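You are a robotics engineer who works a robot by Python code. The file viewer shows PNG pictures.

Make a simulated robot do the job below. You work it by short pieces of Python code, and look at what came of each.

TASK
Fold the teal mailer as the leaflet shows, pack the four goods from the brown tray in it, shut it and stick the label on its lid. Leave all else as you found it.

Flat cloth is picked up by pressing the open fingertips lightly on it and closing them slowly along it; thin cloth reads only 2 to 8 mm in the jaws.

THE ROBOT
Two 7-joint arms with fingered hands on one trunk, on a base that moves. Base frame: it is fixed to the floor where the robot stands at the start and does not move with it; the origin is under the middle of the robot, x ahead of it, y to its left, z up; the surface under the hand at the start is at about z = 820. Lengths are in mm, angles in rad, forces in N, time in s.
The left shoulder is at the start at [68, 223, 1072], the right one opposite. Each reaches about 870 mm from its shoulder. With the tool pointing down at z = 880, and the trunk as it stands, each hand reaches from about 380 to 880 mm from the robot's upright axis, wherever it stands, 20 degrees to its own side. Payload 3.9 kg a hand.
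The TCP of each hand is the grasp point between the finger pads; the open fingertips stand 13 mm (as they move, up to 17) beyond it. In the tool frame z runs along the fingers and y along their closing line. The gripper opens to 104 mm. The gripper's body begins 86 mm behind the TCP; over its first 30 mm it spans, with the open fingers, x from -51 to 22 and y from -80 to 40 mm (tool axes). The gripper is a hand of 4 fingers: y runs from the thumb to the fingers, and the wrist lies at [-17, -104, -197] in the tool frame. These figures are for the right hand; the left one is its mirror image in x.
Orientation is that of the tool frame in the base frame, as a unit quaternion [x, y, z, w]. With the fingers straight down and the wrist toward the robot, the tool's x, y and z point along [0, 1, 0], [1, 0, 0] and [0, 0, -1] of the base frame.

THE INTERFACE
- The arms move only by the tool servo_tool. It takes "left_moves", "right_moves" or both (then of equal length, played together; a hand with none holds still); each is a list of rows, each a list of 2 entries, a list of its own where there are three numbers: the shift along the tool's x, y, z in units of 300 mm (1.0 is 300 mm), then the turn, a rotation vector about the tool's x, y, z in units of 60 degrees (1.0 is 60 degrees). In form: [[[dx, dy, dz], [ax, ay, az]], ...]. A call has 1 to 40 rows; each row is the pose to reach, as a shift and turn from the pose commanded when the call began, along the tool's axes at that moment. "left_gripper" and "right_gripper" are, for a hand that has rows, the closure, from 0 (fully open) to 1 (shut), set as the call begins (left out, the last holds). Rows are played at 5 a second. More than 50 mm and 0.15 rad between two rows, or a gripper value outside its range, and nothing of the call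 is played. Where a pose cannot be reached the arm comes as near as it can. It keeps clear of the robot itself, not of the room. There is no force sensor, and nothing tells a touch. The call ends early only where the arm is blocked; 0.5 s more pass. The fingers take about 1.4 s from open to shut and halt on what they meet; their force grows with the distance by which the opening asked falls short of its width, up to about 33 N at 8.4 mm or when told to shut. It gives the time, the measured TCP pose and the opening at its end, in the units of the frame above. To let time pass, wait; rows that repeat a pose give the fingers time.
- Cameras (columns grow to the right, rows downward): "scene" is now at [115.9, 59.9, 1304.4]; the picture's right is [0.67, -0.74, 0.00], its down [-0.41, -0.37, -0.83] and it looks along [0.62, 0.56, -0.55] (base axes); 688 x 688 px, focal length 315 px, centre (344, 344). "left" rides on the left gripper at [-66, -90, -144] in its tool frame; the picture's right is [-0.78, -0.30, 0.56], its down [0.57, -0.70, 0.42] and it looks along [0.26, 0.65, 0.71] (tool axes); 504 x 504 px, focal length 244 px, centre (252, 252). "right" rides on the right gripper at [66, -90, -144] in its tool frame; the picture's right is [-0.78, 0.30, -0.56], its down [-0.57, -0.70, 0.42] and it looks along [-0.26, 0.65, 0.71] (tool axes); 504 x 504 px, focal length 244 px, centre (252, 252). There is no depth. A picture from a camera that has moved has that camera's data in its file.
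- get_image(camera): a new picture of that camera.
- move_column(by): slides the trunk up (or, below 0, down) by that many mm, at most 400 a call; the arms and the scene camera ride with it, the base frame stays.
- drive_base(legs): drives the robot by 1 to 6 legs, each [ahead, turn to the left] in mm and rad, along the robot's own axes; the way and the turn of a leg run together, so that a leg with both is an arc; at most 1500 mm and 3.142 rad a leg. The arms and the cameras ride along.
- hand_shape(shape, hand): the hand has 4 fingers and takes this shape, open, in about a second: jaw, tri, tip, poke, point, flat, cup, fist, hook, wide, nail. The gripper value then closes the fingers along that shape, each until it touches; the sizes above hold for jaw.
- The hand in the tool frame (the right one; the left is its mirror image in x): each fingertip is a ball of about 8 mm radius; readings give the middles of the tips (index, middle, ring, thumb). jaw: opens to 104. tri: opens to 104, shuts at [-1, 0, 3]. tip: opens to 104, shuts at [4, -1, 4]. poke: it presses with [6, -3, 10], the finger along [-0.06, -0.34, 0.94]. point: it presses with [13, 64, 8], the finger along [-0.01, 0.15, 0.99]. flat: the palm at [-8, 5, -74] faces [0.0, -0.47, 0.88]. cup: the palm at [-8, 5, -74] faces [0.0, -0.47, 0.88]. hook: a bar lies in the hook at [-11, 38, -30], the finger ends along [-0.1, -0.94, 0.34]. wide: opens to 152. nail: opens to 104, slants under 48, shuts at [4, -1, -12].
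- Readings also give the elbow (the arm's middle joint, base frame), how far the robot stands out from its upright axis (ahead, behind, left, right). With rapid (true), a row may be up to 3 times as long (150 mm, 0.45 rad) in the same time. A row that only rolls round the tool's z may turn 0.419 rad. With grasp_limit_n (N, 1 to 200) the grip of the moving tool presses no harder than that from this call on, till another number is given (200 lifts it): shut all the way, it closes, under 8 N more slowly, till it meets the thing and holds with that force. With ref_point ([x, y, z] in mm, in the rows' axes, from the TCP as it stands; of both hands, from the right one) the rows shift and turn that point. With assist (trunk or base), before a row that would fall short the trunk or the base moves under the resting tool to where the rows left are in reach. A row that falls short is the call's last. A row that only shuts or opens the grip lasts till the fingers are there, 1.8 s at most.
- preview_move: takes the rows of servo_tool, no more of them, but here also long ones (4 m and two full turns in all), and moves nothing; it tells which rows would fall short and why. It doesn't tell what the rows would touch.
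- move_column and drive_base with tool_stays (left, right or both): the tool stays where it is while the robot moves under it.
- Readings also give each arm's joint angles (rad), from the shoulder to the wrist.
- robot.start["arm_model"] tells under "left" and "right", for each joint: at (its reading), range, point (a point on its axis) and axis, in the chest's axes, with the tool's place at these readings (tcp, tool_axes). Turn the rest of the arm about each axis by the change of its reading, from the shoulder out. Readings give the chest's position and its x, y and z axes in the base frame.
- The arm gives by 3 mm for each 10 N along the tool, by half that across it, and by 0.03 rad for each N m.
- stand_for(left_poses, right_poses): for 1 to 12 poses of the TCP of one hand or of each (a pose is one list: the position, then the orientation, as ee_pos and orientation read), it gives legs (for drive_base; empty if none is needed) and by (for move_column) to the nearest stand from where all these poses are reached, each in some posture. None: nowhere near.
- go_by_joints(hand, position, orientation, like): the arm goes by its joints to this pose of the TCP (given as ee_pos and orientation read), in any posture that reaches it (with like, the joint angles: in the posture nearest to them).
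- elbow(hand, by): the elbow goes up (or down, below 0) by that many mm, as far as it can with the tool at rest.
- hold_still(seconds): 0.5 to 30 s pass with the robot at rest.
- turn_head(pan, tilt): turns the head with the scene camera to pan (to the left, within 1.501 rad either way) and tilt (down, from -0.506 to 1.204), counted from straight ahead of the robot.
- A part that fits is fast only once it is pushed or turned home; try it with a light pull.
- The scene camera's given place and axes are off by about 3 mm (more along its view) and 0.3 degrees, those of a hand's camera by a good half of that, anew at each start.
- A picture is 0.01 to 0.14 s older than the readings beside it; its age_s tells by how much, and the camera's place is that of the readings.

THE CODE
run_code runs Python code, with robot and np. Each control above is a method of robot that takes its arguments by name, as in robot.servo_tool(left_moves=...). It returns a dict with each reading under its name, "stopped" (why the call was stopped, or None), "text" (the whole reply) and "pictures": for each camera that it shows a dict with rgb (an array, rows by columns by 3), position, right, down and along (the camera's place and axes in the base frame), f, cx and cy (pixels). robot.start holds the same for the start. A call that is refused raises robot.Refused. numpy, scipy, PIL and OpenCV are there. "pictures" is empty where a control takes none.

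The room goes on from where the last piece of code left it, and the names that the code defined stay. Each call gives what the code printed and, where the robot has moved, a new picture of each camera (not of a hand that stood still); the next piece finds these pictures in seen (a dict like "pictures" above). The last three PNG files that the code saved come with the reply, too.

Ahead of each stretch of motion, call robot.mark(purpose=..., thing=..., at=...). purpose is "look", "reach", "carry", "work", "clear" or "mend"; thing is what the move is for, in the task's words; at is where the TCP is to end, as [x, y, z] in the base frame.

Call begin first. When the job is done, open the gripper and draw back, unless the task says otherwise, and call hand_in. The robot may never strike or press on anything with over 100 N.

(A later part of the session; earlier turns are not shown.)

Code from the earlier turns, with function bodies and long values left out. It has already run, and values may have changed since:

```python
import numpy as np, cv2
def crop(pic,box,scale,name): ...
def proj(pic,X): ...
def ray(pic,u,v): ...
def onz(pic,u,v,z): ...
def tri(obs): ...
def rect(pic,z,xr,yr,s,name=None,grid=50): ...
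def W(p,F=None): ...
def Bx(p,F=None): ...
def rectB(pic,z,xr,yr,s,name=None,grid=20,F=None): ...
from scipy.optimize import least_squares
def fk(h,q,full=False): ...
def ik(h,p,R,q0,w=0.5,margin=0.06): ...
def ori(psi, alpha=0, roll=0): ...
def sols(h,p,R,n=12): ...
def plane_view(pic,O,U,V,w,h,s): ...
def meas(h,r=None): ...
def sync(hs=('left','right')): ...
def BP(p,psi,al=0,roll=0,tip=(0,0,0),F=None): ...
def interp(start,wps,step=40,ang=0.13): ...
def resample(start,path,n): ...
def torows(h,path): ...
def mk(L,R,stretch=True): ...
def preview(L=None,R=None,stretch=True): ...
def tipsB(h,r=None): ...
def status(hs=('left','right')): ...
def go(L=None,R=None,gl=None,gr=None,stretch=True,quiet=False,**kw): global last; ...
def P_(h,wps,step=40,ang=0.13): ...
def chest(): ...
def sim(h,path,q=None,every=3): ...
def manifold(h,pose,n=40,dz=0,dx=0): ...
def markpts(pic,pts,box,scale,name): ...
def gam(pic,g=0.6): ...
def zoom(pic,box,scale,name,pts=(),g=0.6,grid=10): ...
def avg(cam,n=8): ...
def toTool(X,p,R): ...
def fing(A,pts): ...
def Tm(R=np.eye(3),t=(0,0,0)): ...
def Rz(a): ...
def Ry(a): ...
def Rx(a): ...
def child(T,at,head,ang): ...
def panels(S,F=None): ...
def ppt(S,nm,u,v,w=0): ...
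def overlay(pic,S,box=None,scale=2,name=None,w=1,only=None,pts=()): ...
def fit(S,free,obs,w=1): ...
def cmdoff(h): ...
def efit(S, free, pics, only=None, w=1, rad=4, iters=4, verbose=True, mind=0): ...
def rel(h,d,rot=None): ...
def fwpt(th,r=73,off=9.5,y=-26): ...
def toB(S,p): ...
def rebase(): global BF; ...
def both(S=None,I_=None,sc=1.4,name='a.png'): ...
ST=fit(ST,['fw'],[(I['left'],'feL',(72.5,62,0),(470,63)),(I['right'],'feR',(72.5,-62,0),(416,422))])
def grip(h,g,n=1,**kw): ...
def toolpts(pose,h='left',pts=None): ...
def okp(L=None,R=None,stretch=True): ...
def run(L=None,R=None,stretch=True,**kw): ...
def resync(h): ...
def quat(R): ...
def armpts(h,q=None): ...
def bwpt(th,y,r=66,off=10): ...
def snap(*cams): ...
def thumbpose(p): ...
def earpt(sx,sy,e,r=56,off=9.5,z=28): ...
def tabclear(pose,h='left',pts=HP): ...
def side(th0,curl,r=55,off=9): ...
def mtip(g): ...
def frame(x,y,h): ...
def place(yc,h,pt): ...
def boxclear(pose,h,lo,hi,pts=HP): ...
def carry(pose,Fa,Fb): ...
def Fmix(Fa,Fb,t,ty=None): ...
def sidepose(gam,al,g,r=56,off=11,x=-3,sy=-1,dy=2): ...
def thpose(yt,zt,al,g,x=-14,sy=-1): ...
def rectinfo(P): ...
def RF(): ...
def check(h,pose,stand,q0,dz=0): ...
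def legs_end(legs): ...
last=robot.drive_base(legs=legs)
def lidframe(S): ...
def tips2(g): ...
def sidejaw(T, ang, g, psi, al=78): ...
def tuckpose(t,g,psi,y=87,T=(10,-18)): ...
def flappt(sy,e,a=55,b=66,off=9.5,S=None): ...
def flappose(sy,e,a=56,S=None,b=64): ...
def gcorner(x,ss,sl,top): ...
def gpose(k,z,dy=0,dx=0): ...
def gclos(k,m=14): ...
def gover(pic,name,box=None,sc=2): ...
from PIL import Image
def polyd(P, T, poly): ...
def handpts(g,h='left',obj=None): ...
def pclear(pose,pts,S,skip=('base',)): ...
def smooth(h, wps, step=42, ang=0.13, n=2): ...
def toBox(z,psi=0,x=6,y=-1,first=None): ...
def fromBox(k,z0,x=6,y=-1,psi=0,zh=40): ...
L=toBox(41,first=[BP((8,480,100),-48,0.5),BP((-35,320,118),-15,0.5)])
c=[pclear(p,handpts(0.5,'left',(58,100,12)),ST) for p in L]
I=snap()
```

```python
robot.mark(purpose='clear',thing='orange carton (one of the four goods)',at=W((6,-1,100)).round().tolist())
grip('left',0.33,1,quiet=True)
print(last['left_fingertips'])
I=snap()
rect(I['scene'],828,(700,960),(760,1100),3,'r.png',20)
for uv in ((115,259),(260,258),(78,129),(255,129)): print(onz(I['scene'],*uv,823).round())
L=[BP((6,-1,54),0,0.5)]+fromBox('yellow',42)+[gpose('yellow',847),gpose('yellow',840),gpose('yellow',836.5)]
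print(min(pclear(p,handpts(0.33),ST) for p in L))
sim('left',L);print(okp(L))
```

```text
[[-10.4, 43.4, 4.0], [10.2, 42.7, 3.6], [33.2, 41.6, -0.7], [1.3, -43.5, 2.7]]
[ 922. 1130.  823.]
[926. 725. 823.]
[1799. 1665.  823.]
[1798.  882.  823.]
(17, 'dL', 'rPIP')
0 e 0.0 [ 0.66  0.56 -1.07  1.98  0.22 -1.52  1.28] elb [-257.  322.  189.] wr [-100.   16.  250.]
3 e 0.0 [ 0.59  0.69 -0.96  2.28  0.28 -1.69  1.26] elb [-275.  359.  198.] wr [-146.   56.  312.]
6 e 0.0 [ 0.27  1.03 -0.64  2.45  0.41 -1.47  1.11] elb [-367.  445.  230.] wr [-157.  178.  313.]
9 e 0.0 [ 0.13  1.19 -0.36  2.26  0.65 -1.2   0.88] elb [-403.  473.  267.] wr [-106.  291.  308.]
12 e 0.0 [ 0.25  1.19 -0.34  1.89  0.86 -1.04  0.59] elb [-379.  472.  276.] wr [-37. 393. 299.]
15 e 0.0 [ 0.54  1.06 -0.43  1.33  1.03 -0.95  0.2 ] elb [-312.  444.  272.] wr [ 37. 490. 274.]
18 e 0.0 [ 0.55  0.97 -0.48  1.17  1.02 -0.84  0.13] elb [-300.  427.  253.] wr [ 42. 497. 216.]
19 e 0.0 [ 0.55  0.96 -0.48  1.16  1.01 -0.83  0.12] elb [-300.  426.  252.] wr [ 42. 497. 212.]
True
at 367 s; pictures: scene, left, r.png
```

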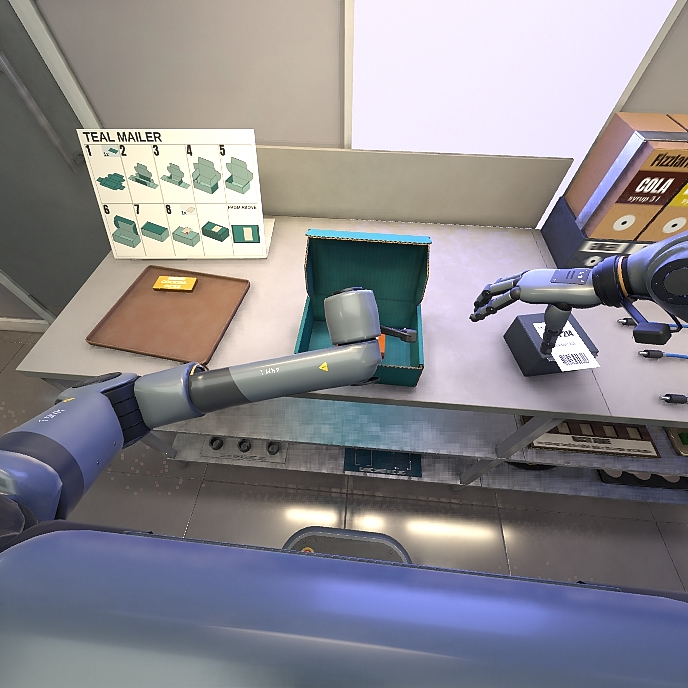

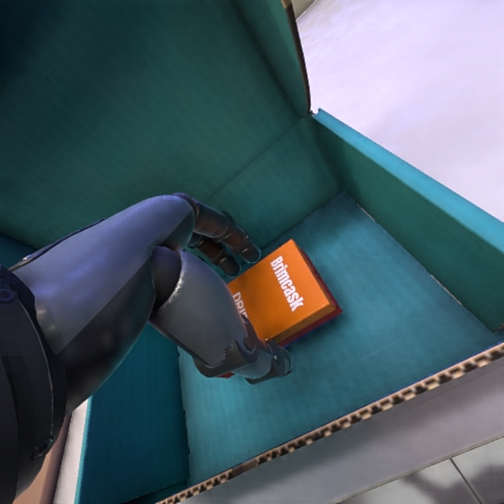

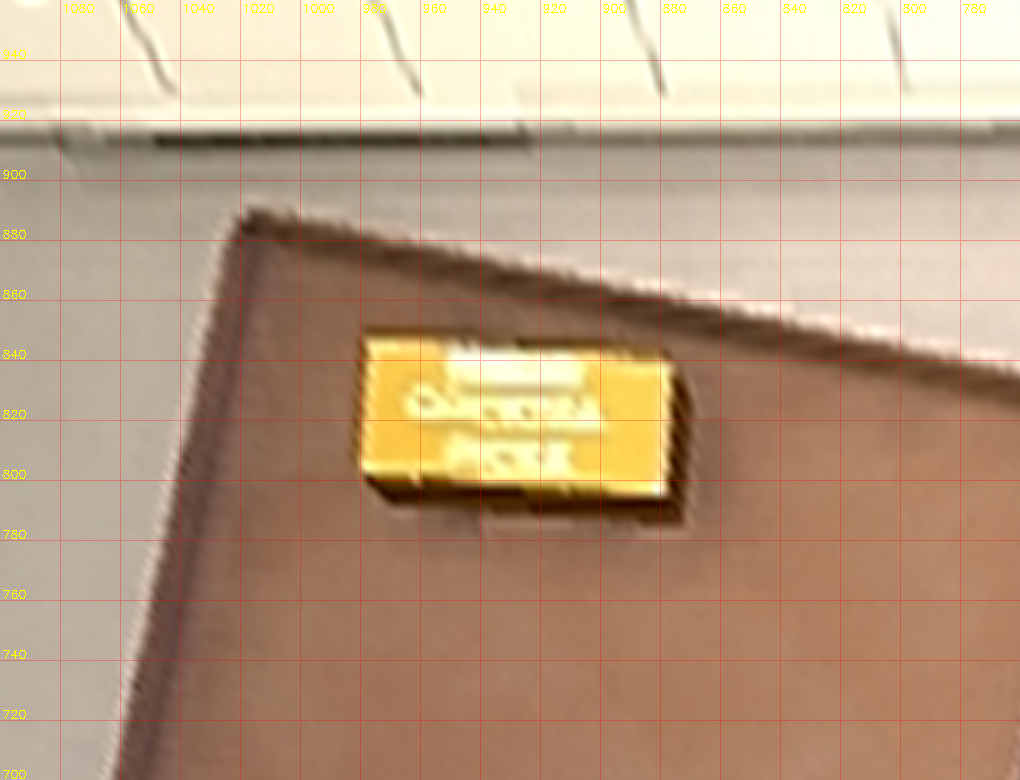

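```python
robot.mark(purpose='reach',thing='yellow carton (one of the four goods)',at=gpose('yellow',836.5)[0].round().tolist())
run(L[:4],quiet=True)
run(L[4:],gl=0.43)
I=snap();gover(I['left'],'l.png')
```

```text
left tcpB [148.  485.4  18.8] errB [-1.2  0.2  2.3] rot [ 0.    -0.003  0.004] w 58.9 q [0.559, 0.998, -0.532, 1.176, 1.042, -0.805, 0.154] elbowB [-302.  432.  260.]
   tipsB [[184.5, 477.3, 14.7], [184.2, 498.2, 15.5], [183.5, 520.3, 19.8], [109.7, 483.7, 15.6]] tool [[-9.9, 36.0, 4.5], [11.0, 36.7, 3.7], [33.1, 37.1, -0.6], [0.1, -38.4, 2.8]]
at 372 s; pictures: scene, left, l.png
```

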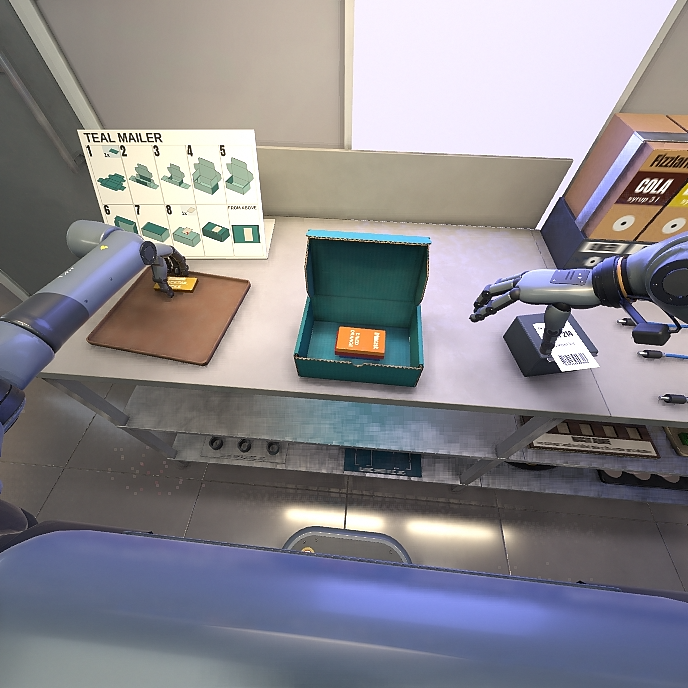

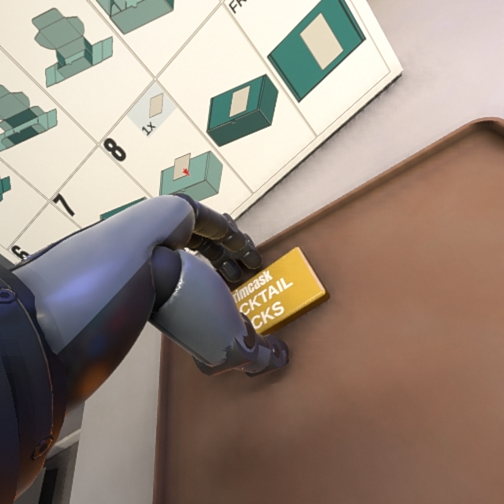

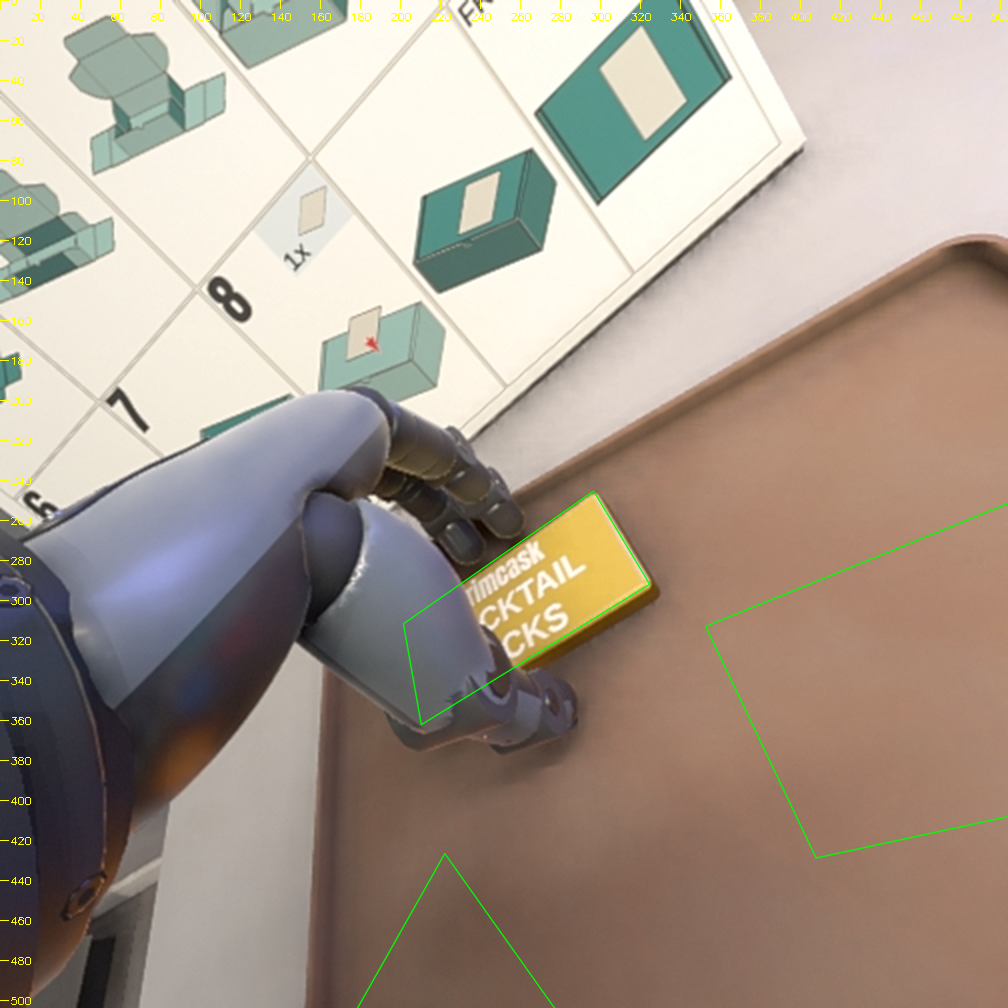

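```python
print(last['text'])
robot.mark(purpose='carry',thing='yellow carton (one of the four goods)',at=W((6,-1,54)).round().tolist())
run([rel('left',(0,0,-2.0))])
```

```text
clock: 371.8
left_ee_pos: [811.8, 920.6, 838.8]
left_orientation: [0.73, 0.683, 0.004, 0.004]
left_grip_width: 58.9
left_shape: jaw
left_fingertips: [[-9.9, 36.0, 4.5], [11.0, 36.7, 3.7], [33.1, 37.1, -0.6], [0.1, -38.4, 2.8]]
left_joint angles: [0.559, 0.998, -0.532, 1.176, 1.042, -0.805, 0.154]
left_elbow: [358.3, 918.3, 1080.3]
right_ee_pos: [542.5, 213.7, 984.1]
right_orientation: [0.314, 0.949, 0.035, 0.007]
right_grip_width: 102.0
right_shape: jaw
right_fingertips: [[12.4, 58.8, 2.9], [-11.3, 60.4, 4.1], [-35.6, 59.6, 0.4], [0.0, -60.2, 1.9]]
right_joint angles: [0.122, 1.461, -0.12, 2.243, 1.742, -0.96, -0.382]
right_elbow: [157.1, -18.1, 1167.5]
left joints allow a turn about the tool's z of: [0.698, -1.745]
trunk travel left (down, up): [-651.0, 289.0]
robot x, y, heading: [90.5, 498.1, -0.097]
stands out: [745.0, 235.0, 541.0, 581.0]
chest position: [91.0, 500.1, 1199.4]
chest axes: [[0.9952, -0.0974, 0.0004], [0.0974, 0.9952, 0.0002], [-0.0005, -0.0001, 1.0]]
head pan, tilt: [0.098, 0.949]
left tcpB [147.8 485.8  18.5] errB [-1.3  0.6  4. ] rot [-0.002 -0.006  0.002] w 59.3 q [0.557, 0.997, -0.534, 1.175, 1.042, -0.799, 0.154] elbowB [-305.  432.  259.]
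   tipsB [[185.7, 477.4, 15.5], [184.0, 498.5, 15.3], [183.4, 520.6, 19.5], [109.5, 484.1, 15.2]] tool [[-10.2, 37.4, 3.6], [11.0, 36.7, 3.7], [33.1, 37.1, -0.6], [0.1, -38.4, 2.8]]
at 372 s; pictures: scene
```

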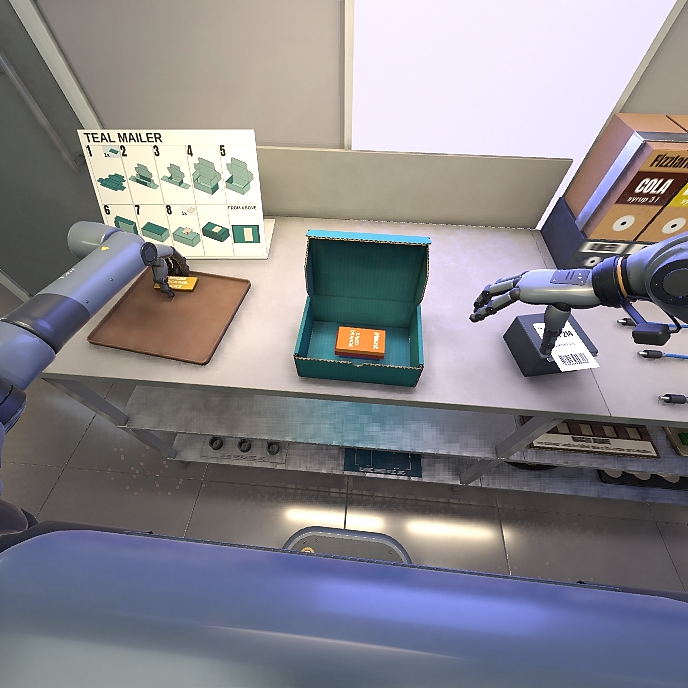

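```python
run([rel('left',(-1,0,1.5))]*2,gl=1.0,grasp_limit_n=14)
grip('left',1.0,1)
I=snap();gover(I['left'],'l.png')
```

```text
left tcpB [146.  485.2  16.8] errB [-2.2 -0.   0.8] rot [-0.003  0.    -0.002] w 41.9 q [0.555, 1.0, -0.532, 1.178, 1.047, -0.806, 0.152] elbowB [-300.  431.  258.]
   tipsB [[173.3, 477.4, 12.6], [172.2, 497.5, 12.6], [170.5, 518.6, 16.3], [113.7, 483.1, 13.4]] tool [[-8.9, 26.9, 4.5], [11.2, 26.7, 4.4], [32.3, 25.9, 0.6], [-0.7, -32.4, 3.1]]
left tcpB [145.9 485.6  16.6] errB [-2.3  0.4  0.6] rot [-0.003  0.    -0.002] w 38.0 q [0.555, 1.0, -0.532, 1.178, 1.045, -0.806, 0.152] elbowB [-300.  431.  258.]
   tipsB [[171.6, 477.2, 13.0], [170.9, 497.4, 12.5], [169.3, 518.9, 17.2], [114.4, 484.7, 14.0]] tool [[-9.5, 25.3, 3.8], [10.8, 25.5, 4.3], [32.3, 24.8, -0.5], [0.4, -31.5, 2.3]]
at 374 s; pictures: scene, left, l.png
```

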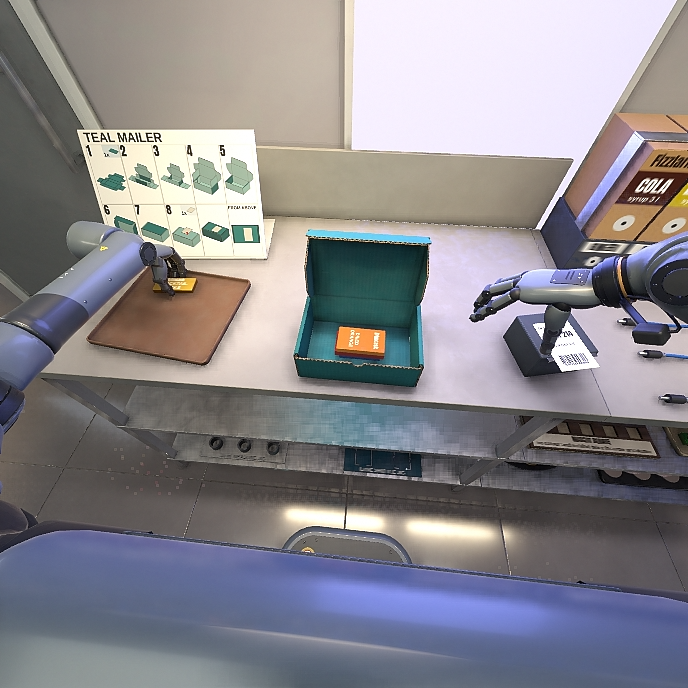

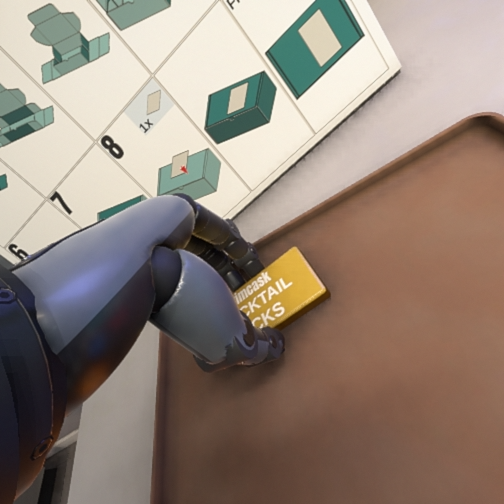

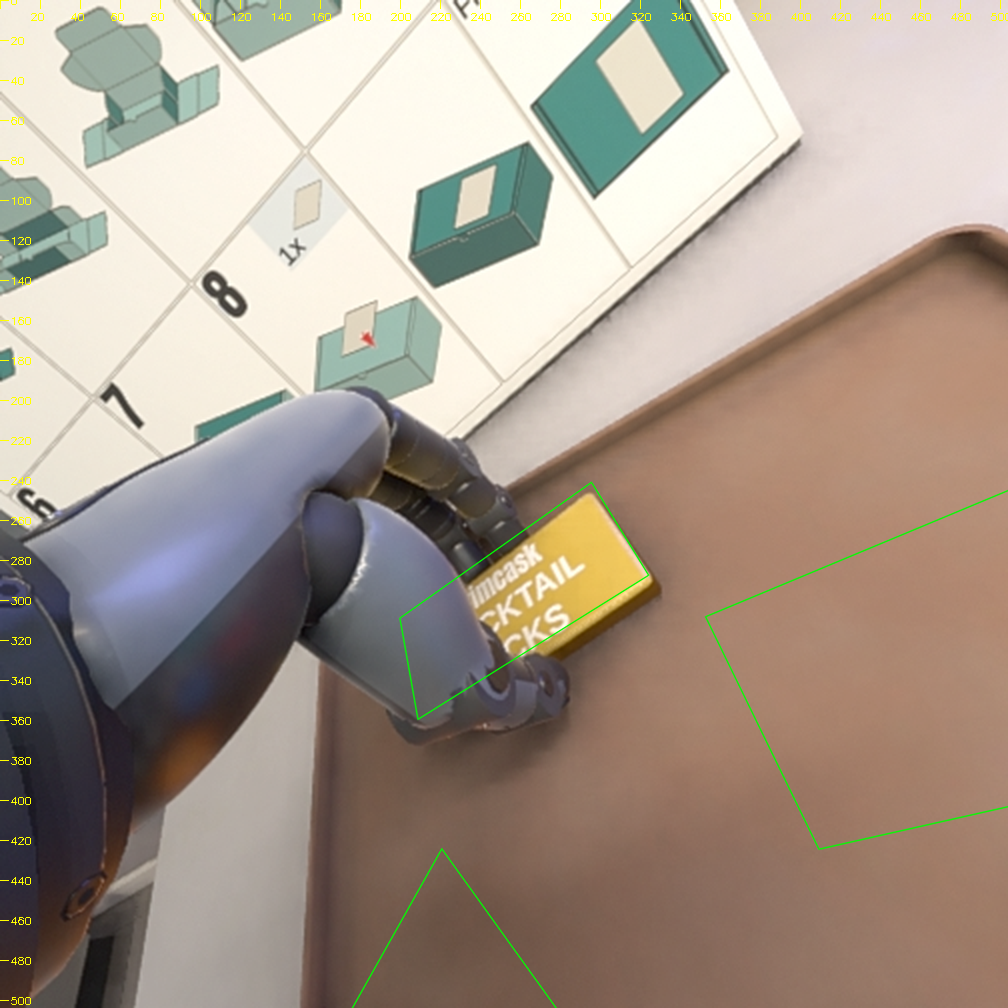

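```python
run([rel('left',(-z*0.2,0,z)) for z in (3,9,20,38)],quiet=True)
print(last['left_grip_width'])
assert 35<last['left_grip_width']<42
L=toBox(55,first=[BP((105,445,100),2,0.5),BP((-20,290,118),1,0.5)])
c=[pclear(p,handpts(0.6,'left',(44,100,12)),ST) for p in L];print(min(c))
assert min(c)[0]>=8
run(L)
I=snap()
```

```text
37.4
(20, 'dL', 'rPIP')
left tcpB [ 4.2 -2.9 57.4] errB [-1.8 -1.9  2.4] rot [-0.002  0.    -0.002] w 37.3 q [0.675, 0.572, -1.084, 1.991, 0.234, -1.52, 1.302] elbowB [-253.  324.  191.]
   tipsB [[29.5, -12.5, 53.8], [28.8, 7.8, 53.5], [29.1, 29.4, 58.0], [-28.7, -2.9, 54.4]] tool [[-9.5, 25.3, 3.8], [10.8, 24.5, 4.1], [32.3, 24.8, -0.5], [-0.1, -32.9, 2.7]]
at 379 s; pictures: scene, left
```

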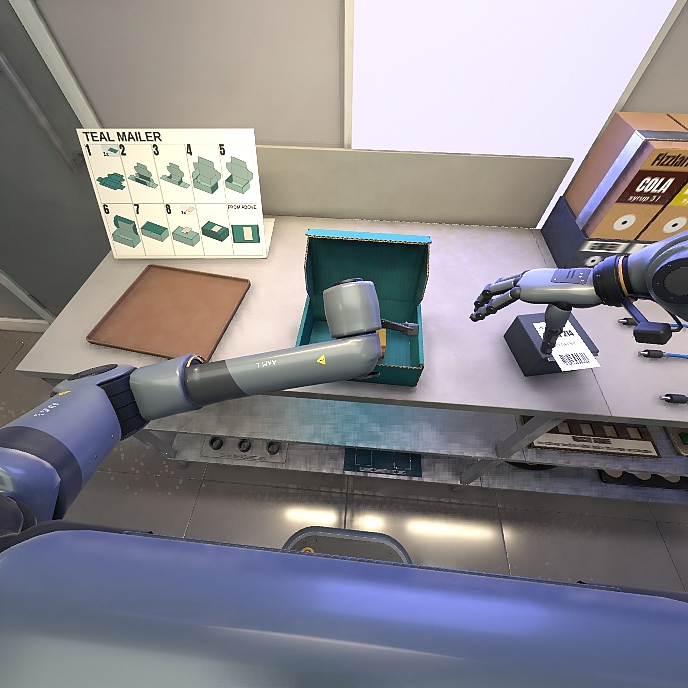

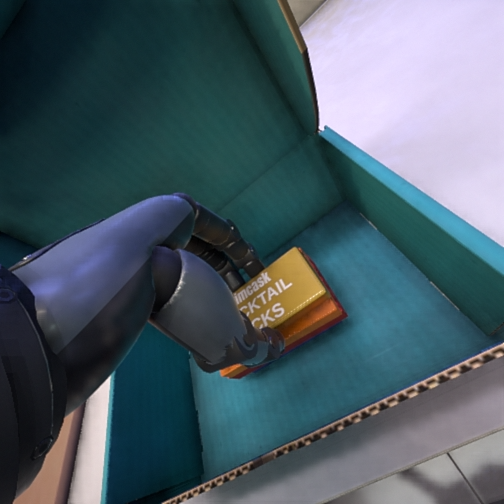

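```python
I=snap()
S=efit(ST,['x','y','th','fw','bw','lid','tuck','dL','dR'],[I['scene'],I['right'],I['left']])
S=efit(S,['x','y','th','fw','bw','lid','tuck','dL','dR'],[I['scene'],I['right'],I['left']],rad=3)
both(S,I,2,'a.png')
def holder(xc=-3,y=121,z=92.5,g=0.05,roll=-27):
    hh=8+52*(1-g);ti=np.array([-12,hh-1,3.5]);tt=np.array([0,-hh,2.3])
    def f(v):
        d=ori(v[0],v[1],roll)@(ti-tt);return d[1:]
    v=least_squares(f,[0,0]).x
    return BP((xc,y,z),v[0],v[1],roll,tip=(ti+tt)/2),v
H0,v=holder();print(v,Bx(H0[0]))
def closer(lam,s,al,g,y=-12,off=9,H=(77,82),psi=0):
    l=np.radians(lam);p=np.array(H)+s*np.array([-np.cos(l),np.sin(l)])+off*np.array([np.sin(l),np.cos(l)])
    return BP((p[0],y,p[1]),psi,al,tip=(0,8+52*(1-g),4))
def lidS(lam,tuck=72,bw=90):
    s=dict(S);s.update(bw=bw,lid=180-lam-bw,tuck=tuck);return s
def hh_clear(pl,gl,pr,gr):
    a=handpts(gl,'left');b=handpts(gr,'right');A=np.array(list(a.values()),float);B_=np.array(list(b.values()),float)
    D=np.linalg.norm((pl[0]+A[:,:3]@pl[1].T)[:,None]-(pr[0]+B_[:,:3]@pr[1].T)[None],axis=2)-A[:,3,None]-B_[None,:,3]
    i,j=np.unravel_index(D.argmin(),D.shape);return round(D[i,j]),list(a)[i],list(b)[j]
skipL=('base','sL','s1L','s2L','feL','beL')
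for lam,s,al,g,tk in ((90,122,0,0,72),(75,122,0,0,72),(60,118,0,0,72),(50,112,8,0.45,100),(35,110,23,0.45,100),(25,110,33,0.45,100),(15,112,15,0.45,98),(0,118,5,0.45,90)):
    pr=closer(lam,s,al,g);pts={k:v for k,v in handpts(g,'right').items() if k not in('itip','mtip','rtip')}
    print(lam,Bx(pr[0]).round(),'L',pclear(H0,handpts(0.05),lidS(lam,tk),skipL),'R',pclear(pr,pts,lidS(lam,tk)),'LR',hh_clear(H0,0.05,pr,g))
R=P_('right',[closer(98,150,0,0,y=-170,off=20,H=(88,81)),closer(98,122,0,0,off=17,H=(88,81))]+[closer(l,s,a,g) for l,s,a,g in((90,122,0,0),(75,122,0,0),(60,118,0,0),(50,112,8,.45),(35,110,23,.45),(25,110,33,.45),(15,112,15,.45),(0,118,5,.45))])
sim('right',R,every=2)
L=P_('left',[BP((0,0,112),0,0.5),BP((-56,50,120),0,0.5),BP((-56,150,120),-3,0,-20),H0])
sim('left',L)
```

```text
{'x': 1.0, 'y': 1.1, 'th': 0.4, 'fw': 86.5, 'bw': 84.0, 'lid': -3.7, 'tuck': 74.2, 'dL': 93.8, 'dR': 90.0} n 494 med 0.79
{'x': 1.0, 'y': 1.2, 'th': 0.4, 'fw': 86.6, 'bw': 83.9, 'lid': -3.7, 'tuck': 74.2, 'dL': 94.0, 'dR': 90.0} n 405 med 0.44
[ 6.75870227 -2.47557796] [ -3.16235975 127.67888459  92.33832155]
90 [ 26. -12. 208.] L (3, 'dL', 'itip') R (5, 'lid', 'rDIP') LR (72, 'cam', 'cam')
75 [ -6. -12. 206.] L (3, 'dL', 'itip') R (10, 'lid', 'rDIP') LR (69, 'cam', 'cam')
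60 [-34. -12. 193.] L (3, 'dL', 'itip') R (15, 'lid', 'rDIP') LR (64, 'cam', 'cam')
50 [-25. -12. 172.] L (2, 'dL', 'itip') R (5, 'tuck', 'ttip') LR (47, 'cam', 'cam')
35 [-43. -12. 142.] L (2, 'lid', 'itip') R (3, 'tuck', 'ttip') LR (68, 'cam', 'cam')
25 [-52. -12. 120.] L (2, 'dL', 'itip') R (3, 'tuck', 'ttip') LR (98, 'cam', 'iMCP')
15 [-65. -12. 114.] L (3, 'dL', 'itip') R (20, 'fw', 'ttip') LR (75, 'cam', 'cam')
0 [-78. -12.  92.] L (6, 'lid', 'itip') R (22, 'lid', 'iDIP') LR (68, 'cam', 'cam')
0 e 0.0 [ 0.18  1.46 -0.18  2.28  1.61 -0.94 -0.17] elb [-386. -522.  349.] wr [ -83. -343.  361.]
2 e 0.0 [ 0.33  1.4  -0.31  2.3   1.33 -1.    0.23] elb [-362. -515.  337.] wr [ -78. -309.  378.]
4 e 0.0 [ 0.5   1.29 -0.44  2.28  1.1  -1.15  0.57] elb [-327. -500.  320.] wr [ -70. -271.  394.]
6 e 0.0 [ 0.67  1.17 -0.57  2.23  0.93 -1.35  0.84] elb [-285. -476.  309.] wr [ -56. -230.  411.]
8 e 0.0 [ 0.83  1.03 -0.68  2.13  0.83 -1.55  1.07] elb [-243. -444.  307.] wr [ -36. -187.  427.]
10 e 0.0 [ 0.93  0.88 -0.8   2.09  0.74 -1.61  1.17] elb [-210. -406.  297.] wr [ -39. -124.  416.]
12 e 0.0 [ 1.01  0.72 -0.91  2.01  0.67 -1.66  1.25] elb [-184. -360.  291.] wr [-41. -60. 405.]
14 e 0.0 [ 1.02  0.65 -0.95  2.08  0.64 -1.75  1.35] elb [-178. -343.  285.] wr [-78. -29. 405.]
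16 e 0.0 [ 0.95  0.67 -1.    2.27  0.58 -1.84  1.46] elb [-191. -353.  267.] wr [-139.  -29.  389.]
18 e 0.0 [ 0.92  0.71 -1.13  2.28  0.36 -1.75  1.5 ] elb [-199. -363.  262.] wr [-156.  -29.  353.]
20 e 0.0 [ 0.88  0.73 -1.3   2.31  0.05 -1.72  1.6 ] elb [-210. -372.  251.] wr [-197.  -29.  307.]
22 e 0.0 [ 0.85  0.73 -1.48  2.28 -0.25 -1.71  1.7 ] elb [-219. -374.  239.] wr [-232.  -29.  255.]
24 e 0.0 [ 0.83  0.72 -1.5   2.28 -0.27 -1.71  1.72] elb [-223. -374.  234.] wr [-239.  -29.  246.]
26 e 0.0 [ 0.82  0.72 -1.38  2.32  0.   -1.72  1.64] elb [-223. -374.  234.] wr [-217.  -29.  277.]
28 e 0.0 [ 0.79  0.71 -1.31  2.31  0.18 -1.71  1.61] elb [-227. -372.  227.] wr [-199.  -29.  278.]
0 e 0.0 [ 0.7   0.58 -1.05  2.04  0.27 -1.59  1.29] elb [-246.  324.  199.] wr [-103.   16.  279.]
3 e 0.0 [ 0.57  0.75 -0.96  2.36  0.29 -1.7   1.28] elb [-283.  374.  203.] wr [-162.   67.  316.]
6 e 0.0 [-0.02  0.83 -0.3   2.45  0.62 -1.27  0.88] elb [-432.  416.  176.] wr [-156.  238.  299.]
8 e 0.0 [ 0.09  0.69 -0.39  2.25  0.52 -1.22  1.01] elb [-401.  382.  150.] wr [-111.  222.  264.]
at 379 s; pictures: none, as the robot has not moved
```

```python
ST=dict(S)
def holder(xc=-12,y=122.5,z=92.5,g=0.2,roll=-27):
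    hh=8+52*(1-g);ti=np.array([-11.5,hh-1.5,3.8]);tt=np.array([0,-hh-1,2.8])
    def f(v):
        d=ori(v[0],v[1],roll)@(ti-tt);return d[1:]
    v=least_squares(f,[0,0]).x
    return BP((xc,y,z),v[0]+0.4,v[1],roll,tip=(ti+tt)/2),v
H0,v=holder();Hh,_=holder(y=126,z=112)
L=[BP((6,-1,68),0,0.5)]+smooth('left',[BP((4,-1,100),0,0.5),BP((-20,5,116),0,0.5),BP((-60,50,122),0,0.5),BP((-60,120,124),3,0,-14),BP((-40,150,124),6,-2,-25),Hh],step=32)
print([pclear(p,handpts(0.2),ST) for p in L])
for lam,tk in((90,72),(75,72),(60,72),(45,72),(45,100),(30,100)):
    print(lam,pclear(H0,{k:v for k,v in handpts(0.2).items() if k not in('itip','ttip')},lidS(lam,tk),('base',)))
c0,u0,w0=lidframe(ST);print(c0,u0,w0)
Rpre=BP(c0-27*w0-18*u0+[0,-12,0],0,0,tip=(0,60,4))
R=smooth('right',[BP((10,-215,225),25,0),BP(Bx(Rpre[0])+[0,-140,14],4,0),BP(Bx(Rpre[0])+[0,-40,6],0,0),Rpre],step=30)
print([pclear(p,handpts(0,'right'),ST) for p in R])
LL,RR=mk(L,R)[0].values();print([hh_clear(a,0.2,b,0)[0] for a,b in zip(LL,RR)],len(L),len(R))
print(okp(L,R))
```

```text
[(16, 'bw', 'rDIP'), (21, 'lid', 'rDIP'), (26, 'fw', 'ttip'), (26, 'fw', 'ttip'), (22, 'dL', 'rPIP'), (20, 'dL', 'rPIP'), (18, 'dL', 'iPIP'), (24, 'dL', 'iDIP'), (30, 'dL', 'itip'), (11, 'dL', 'itip')]
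90 (13, 'sL', 'mtip')
75 (13, 'sL', 'mtip')
60 (13, 'sL', 'mtip')
45 (13, 'lid', 'iDIP')
45 (13, 'lid', 'iDIP')
30 (13, 'sL', 'mtip')
[111.82963179   1.96066752 228.39314312] [-0.98553133 -0.00710906  0.16934423] [0.16933982 0.00122152 0.98555697]
[(72, 'dR', 'iDIP'), (65, 'dR', 'iDIP'), (61, 'dR', 'iDIP'), (60, 'dR', 'iDIP'), (56, 'dR', 'itip'), (47, 'dR', 'itip'), (33, 'lid', 'iDIP'), (14, 'lid', 'itip'), (4, 'lid', 'itip'), (7, 'lid', 'itip'), (8, 'lid', 'rtip'), (8, 'lid', 'rtip'), (8, 'tuck', 'then')]
[108, 116, 130, 129, 122, 123, 126, 132, 135, 132, 123, 104, 73] 10 13
True
at 379 s; pictures: scene
```

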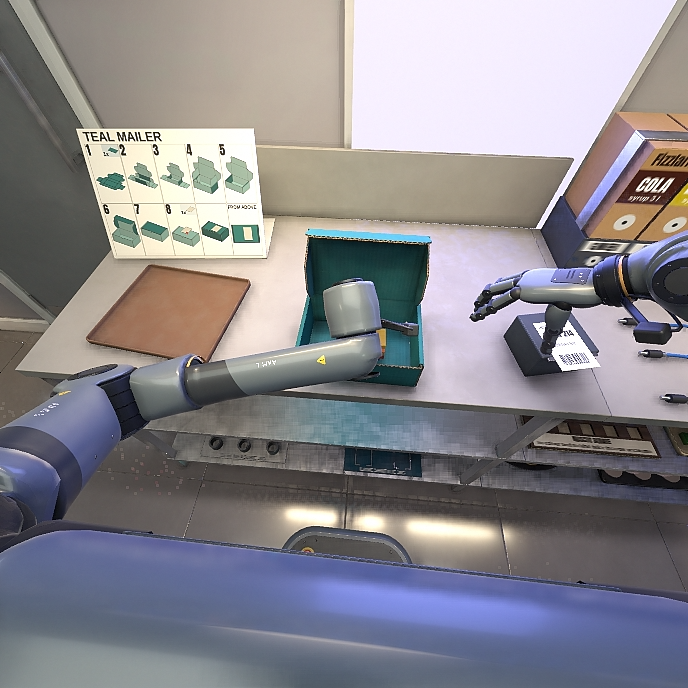

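```python
Rpre=BP(c0-24*w0-20*u0+[0,-12,0],0,0,tip=(0,60,4))
R=smooth('right',[BP((20,-225,228),25,0),BP(Bx(Rpre[0])+[6,-165,16],2,0),BP(Bx(Rpre[0])+[4,-50,8],0,0),Rpre],step=32)
print([pclear(p,handpts(0,'right'),ST) for p in R])
robot.mark(purpose='clear',thing='yellow carton (one of the four goods)',at=W((4,-1,100)).round().tolist())
grip('left',0.25,1,quiet=True,grasp_limit_n=200)
print(last['left_fingertips'])
robot.mark(purpose='reach',thing='teal mailer: left wall (to steady it) and lid (to shut it)',at=Rpre[0].round().tolist())
run(L,R,gl=0.2)
I=snap();both(ST,I,2,'a.png')
```

```text
[(73, 'dR', 'iDIP'), (67, 'dR', 'iDIP'), (67, 'dR', 'iDIP'), (68, 'dR', 'iDIP'), (67, 'dR', 'itip'), (62, 'dR', 'itip'), (53, 'dR', 'itip'), (34, 'dR', 'itip'), (16, 'lid', 'itip'), (13, 'lid', 'itip'), (9, 'tuck', 'then'), (8, 'tuck', 'then'), (7, 'tuck', 'then')]
[[-11.1, 45.7, 4.1], [11.4, 47.7, 3.7], [33.6, 45.9, 1.2], [0.3, -48.2, 2.5]]
left tcpB [-13.1 131.3 113.2] errB [-1.6 -1.4  0.9] rot [ 0.001 -0.004 -0.003] w 85.2 q [0.169, 0.976, -0.489, 2.327, 0.604, -1.11, 1.25] elbowB [-389.  442.  212.]
   tipsB [[37.3, 124.9, 112.7], [34.7, 144.3, 102.6], [31.3, 165.9, 95.0], [-63.3, 125.3, 112.4]] tool [[-11.3, 49.3, 4.1], [10.7, 49.3, 4.2], [33.6, 48.6, 1.1], [0.9, -50.5, 2.7]]
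right tcpB [ 69.1 -11.  205.2] errB [ 1.6 -1.  -0.2] rot [ 0.003  0.003 -0.005] w 103.9 q [1.087, 0.646, -0.981, 1.927, 0.67, -1.644, 1.306] elbowB [-170. -331.  298.]
   tipsB [[127.9, 1.2, 202.2], [129.4, -22.5, 200.9], [128.5, -46.9, 204.5], [8.9, -10.7, 203.5]] tool [[12.4, 58.8, 2.9], [-11.3, 60.4, 4.1], [-35.6, 59.6, 0.4], [0.0, -60.2, 1.9]]
at 384 s; pictures: scene, right, left
```

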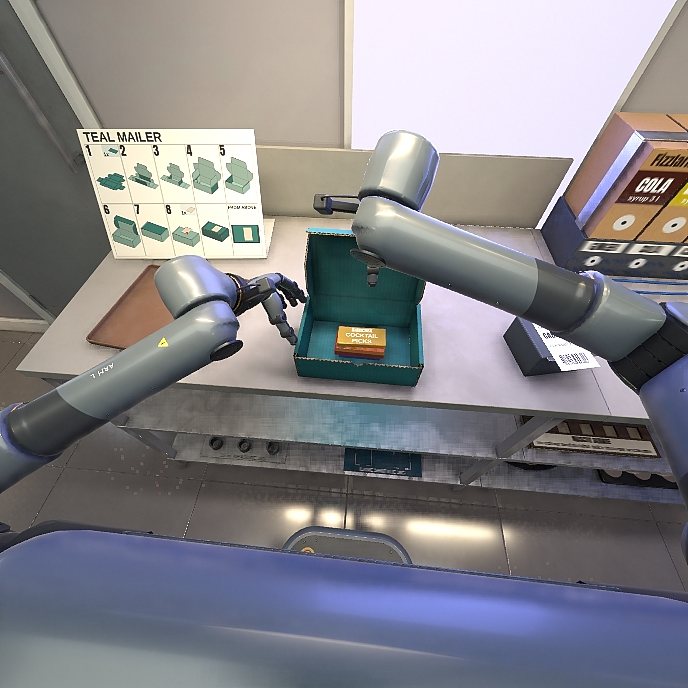

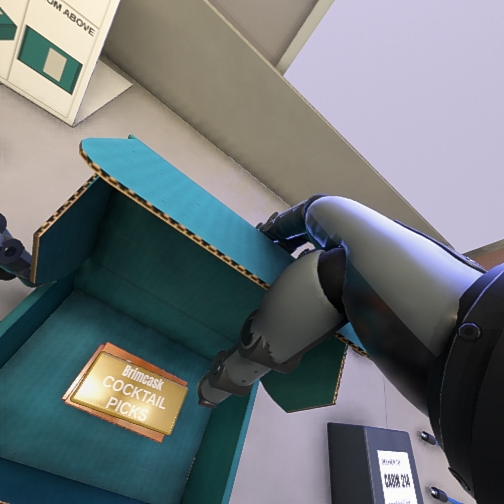

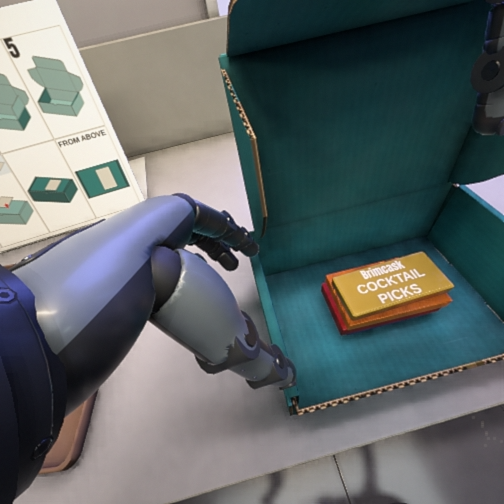

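```python
S=efit(ST,['x','y','th','fw','bw','lid','tuck','dL','dR'],[I['scene'],I['right'],I['left']],rad=3)
both(S,I,2,'a.png')
rectB(I['left'],84.5,(-100,100),(70,170),5,'b.png',10)
print(Bx(I['left']['position']))
```

```text
{'x': -0.1, 'y': 0.7, 'th': 0.8, 'fw': 87.4, 'bw': 81.3, 'lid': 0.6, 'tuck': 70.9, 'dL': 94.2, 'dR': 91.1} n 291 med 0.55
[-97.82816495 127.9386215  274.        ]
at 384 s; pictures: b.png
```

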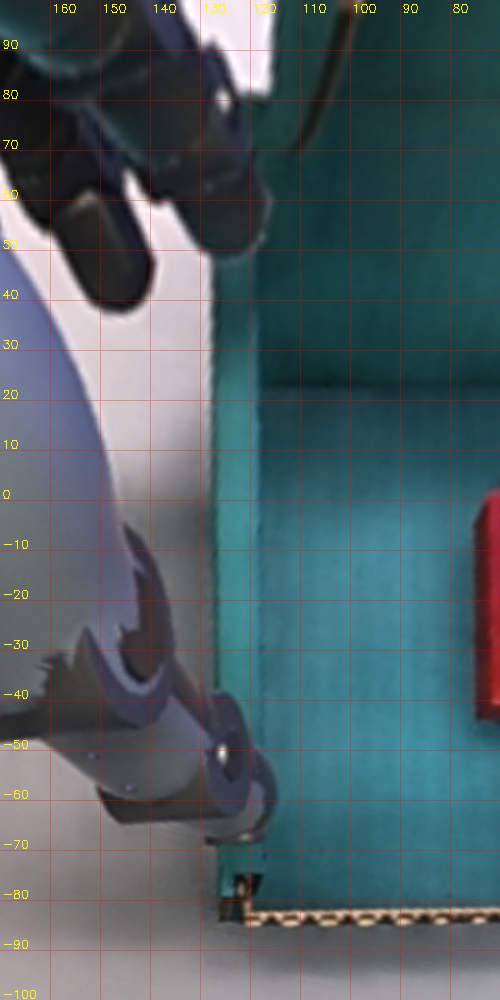

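```python
robot.mark(purpose='work',thing='teal mailer: steady its left wall',at=holder(y=124,z=89.5)[0][0].round().tolist())
run([holder(y=125,z=100)[0],holder(y=124.5,z=93)[0],holder(y=124.5,z=89.5)[0]])
I=snap();rectB(I['left'],84.5,(-100,100),(70,170),5,'b.png',10)
```

```text
left tcpB [-13.  130.8  93.4] errB [-1.5 -0.4  3.6] rot [-0.001 -0.002 -0.001] w 84.3 q [0.148, 0.953, -0.52, 2.292, 0.56, -1.073, 1.241] elbowB [-394.  437.  205.]
   tipsB [[37.4, 124.6, 92.8], [34.7, 143.9, 82.7], [31.2, 165.5, 75.1], [-63.2, 124.6, 92.7]] tool [[-11.3, 49.3, 4.1], [10.7, 49.3, 4.2], [33.6, 48.6, 1.1], [0.9, -50.5, 2.7]]
at 385 s; pictures: scene, left, b.png
```

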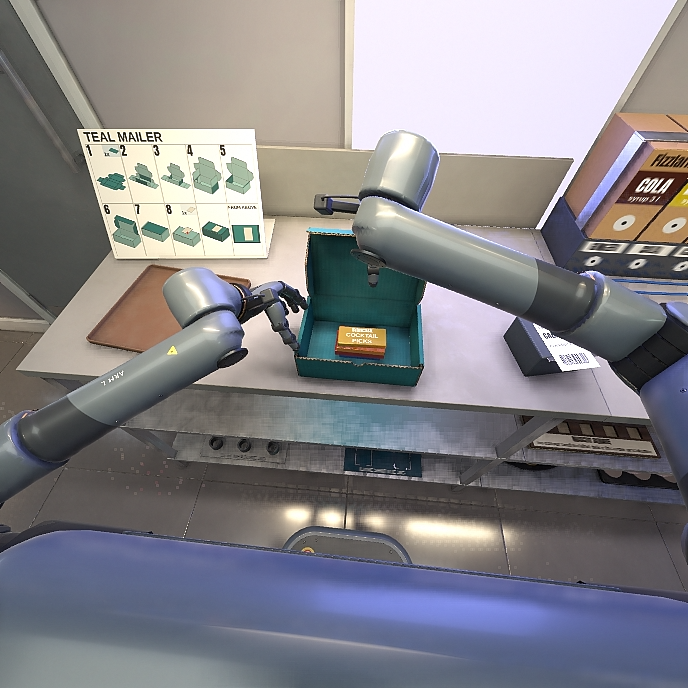

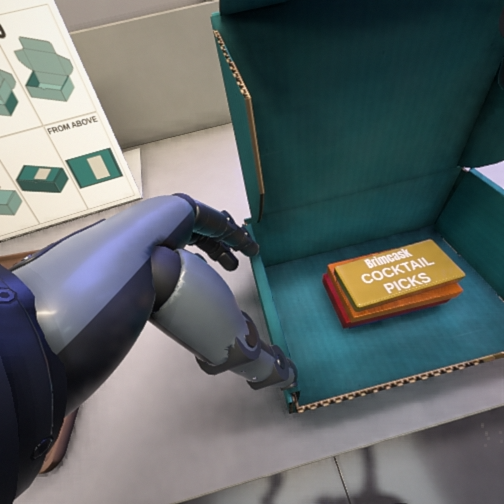

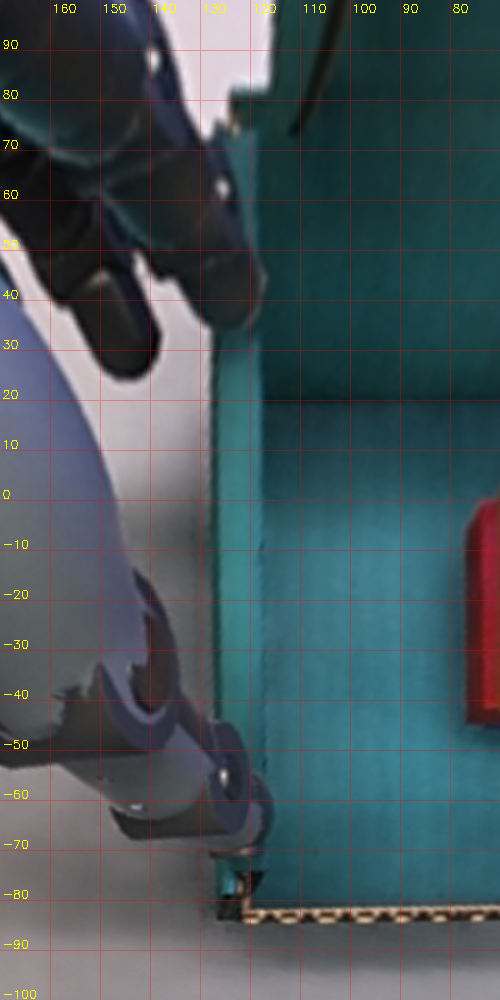

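```python
a=rectB(I['right'],84.5,(-100,110),(-150,150),3.4,None,10);b=rectB(I['left'],84.5,(-100,110),(-150,150),3.4,None,10)
Image.fromarray(np.vstack([a,b])).save('b.png')
print(Bx(I['right']['position']))
```

```text
[-21.4603447  55.2576334 349.7      ]
at 385 s; pictures: b.png
```

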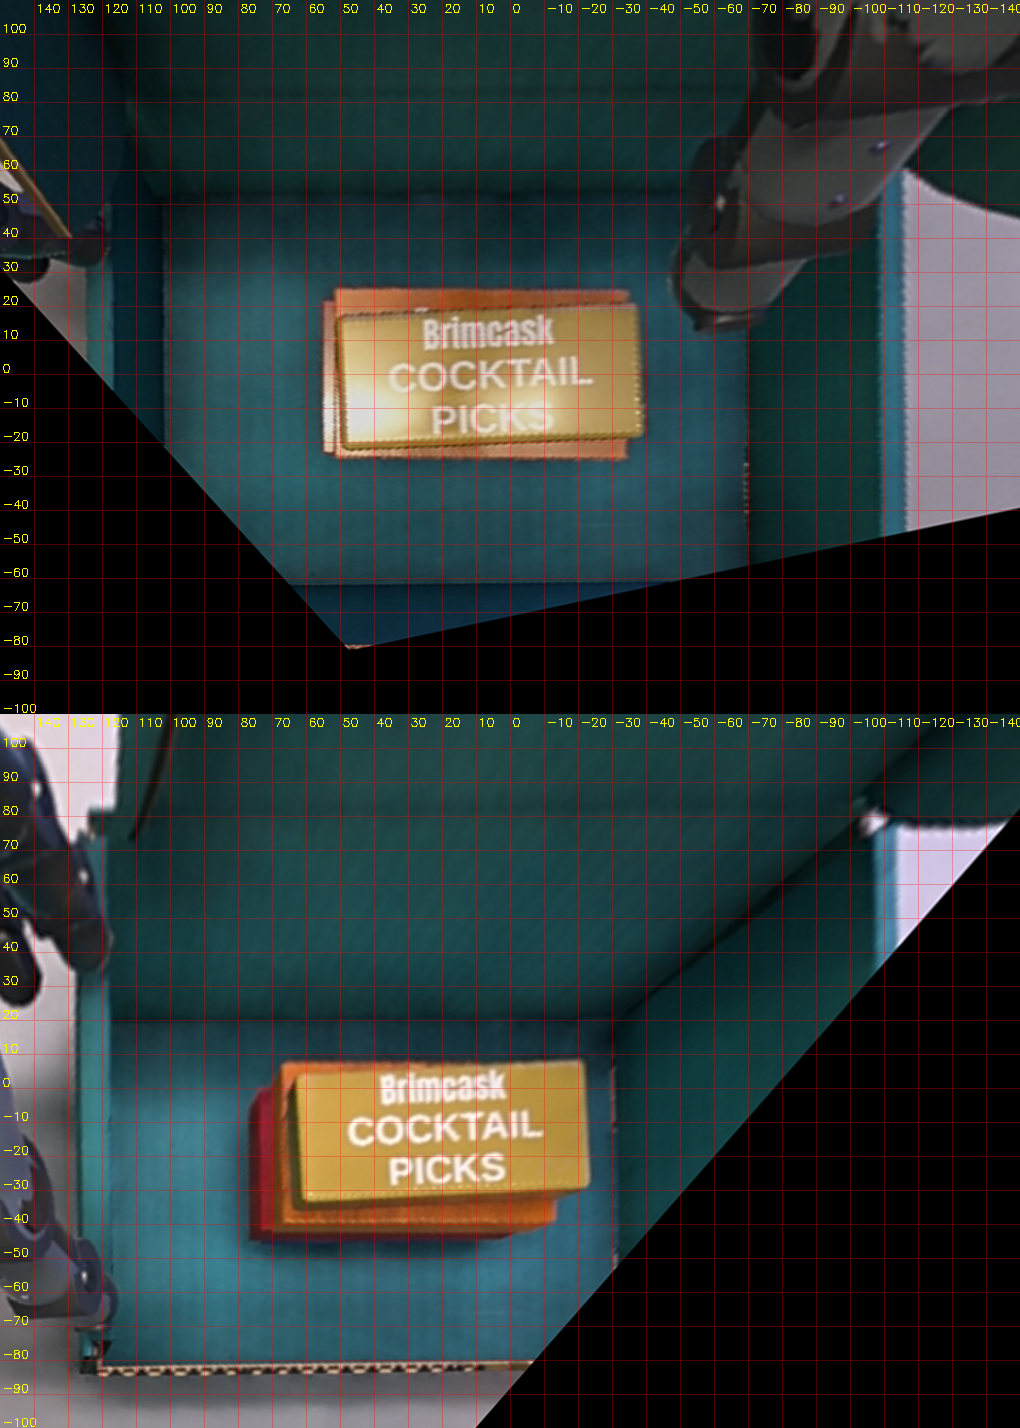

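```python
S.update(x=0.7,y=5,th=0.5,fw=85.5);ST=dict(S)
R=P_('right',[closer(98,124,0,0,H=(88,81)),closer(90,123,0,0,H=(79,82)),closer(82,122,0,0),closer(74,121,0,0),closer(66,119,0,0),closer(60,117,0,0)],step=12)
for lam in (90,82,74,66,60):
    print(lam,pclear(closer(lam,120,0,0),{k:v for k,v in handpts(0,'right').items() if k[0] in'thbc'},lidS(lam,71)))
robot.mark(purpose='work',thing='teal mailer: shut the lid',at=R[-1][0].round().tolist())
run(None,R)
status(('left',))
I=snap();S1=efit(lidS(60,71),['bw','lid','tuck','dL','dR'],list(I.values()),rad=6)
```

```text
90 (14, 'tuck', 'then')
82 (17, 'tuck', 'then')
74 (17, 'tuck', 'tIP')
66 (19, 'tuck', 'tIP')
60 (16, 'tuck', 'ttip')
right tcpB [-32.5 -12.7 193.2] errB [ 1.2 -0.7  1.4] rot [ 0.001  0.001 -0.008] w 103.6 q [0.97, 0.698, -1.025, 2.271, 0.597, -1.813, 1.484] elbowB [-192. -361.  279.]
   tipsB [[27.0, -1.0, 190.0], [27.8, -24.5, 189.0], [26.8, -48.8, 192.7], [-92.7, -12.3, 191.4]] tool [[12.2, 59.4, 3.1], [-11.3, 60.4, 4.1], [-35.6, 59.6, 0.4], [0.0, -60.2, 1.9]]
left tcpB [-13.8 131.7  92.1] errB [-2.3  0.5  2.3] rot [-0.001  0.001 -0.001] w 82.6 q [0.147, 0.955, -0.518, 2.292, 0.564, -1.07, 1.239] elbowB [-394.  437.  210.]
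   tipsB [[35.6, 124.6, 90.2], [33.9, 144.8, 81.3], [30.4, 166.4, 73.7], [-63.9, 123.5, 91.9]] tool [[-11.4, 48.3, 5.5], [10.7, 49.3, 4.2], [33.6, 48.6, 1.1], [-1.1, -50.6, 3.3]]
{'bw': 93.8, 'lid': 23.1, 'tuck': 73.7, 'dL': 94.5, 'dR': 96.9} n 480 med 1.75
at 388 s; pictures: scene, right
```

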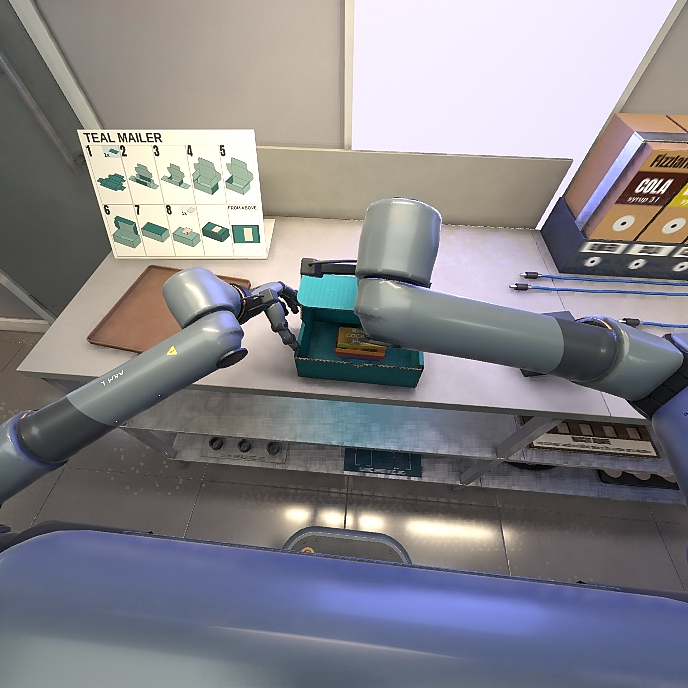

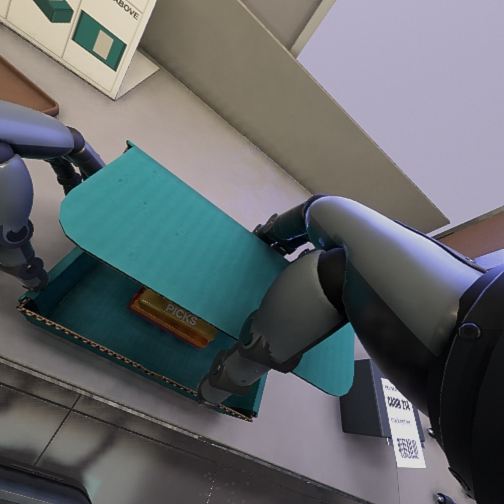

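```python
both(S1,I,2,'a.png')
zoom(I['left'],(150,100,504,454),3,'l.png',g=0.55,grid=20)
rectB(I['left'],84.5,(-100,100),(70,170),5,'b.png',10)
```

```text
at 388 s; pictures: l.png, b.png
```

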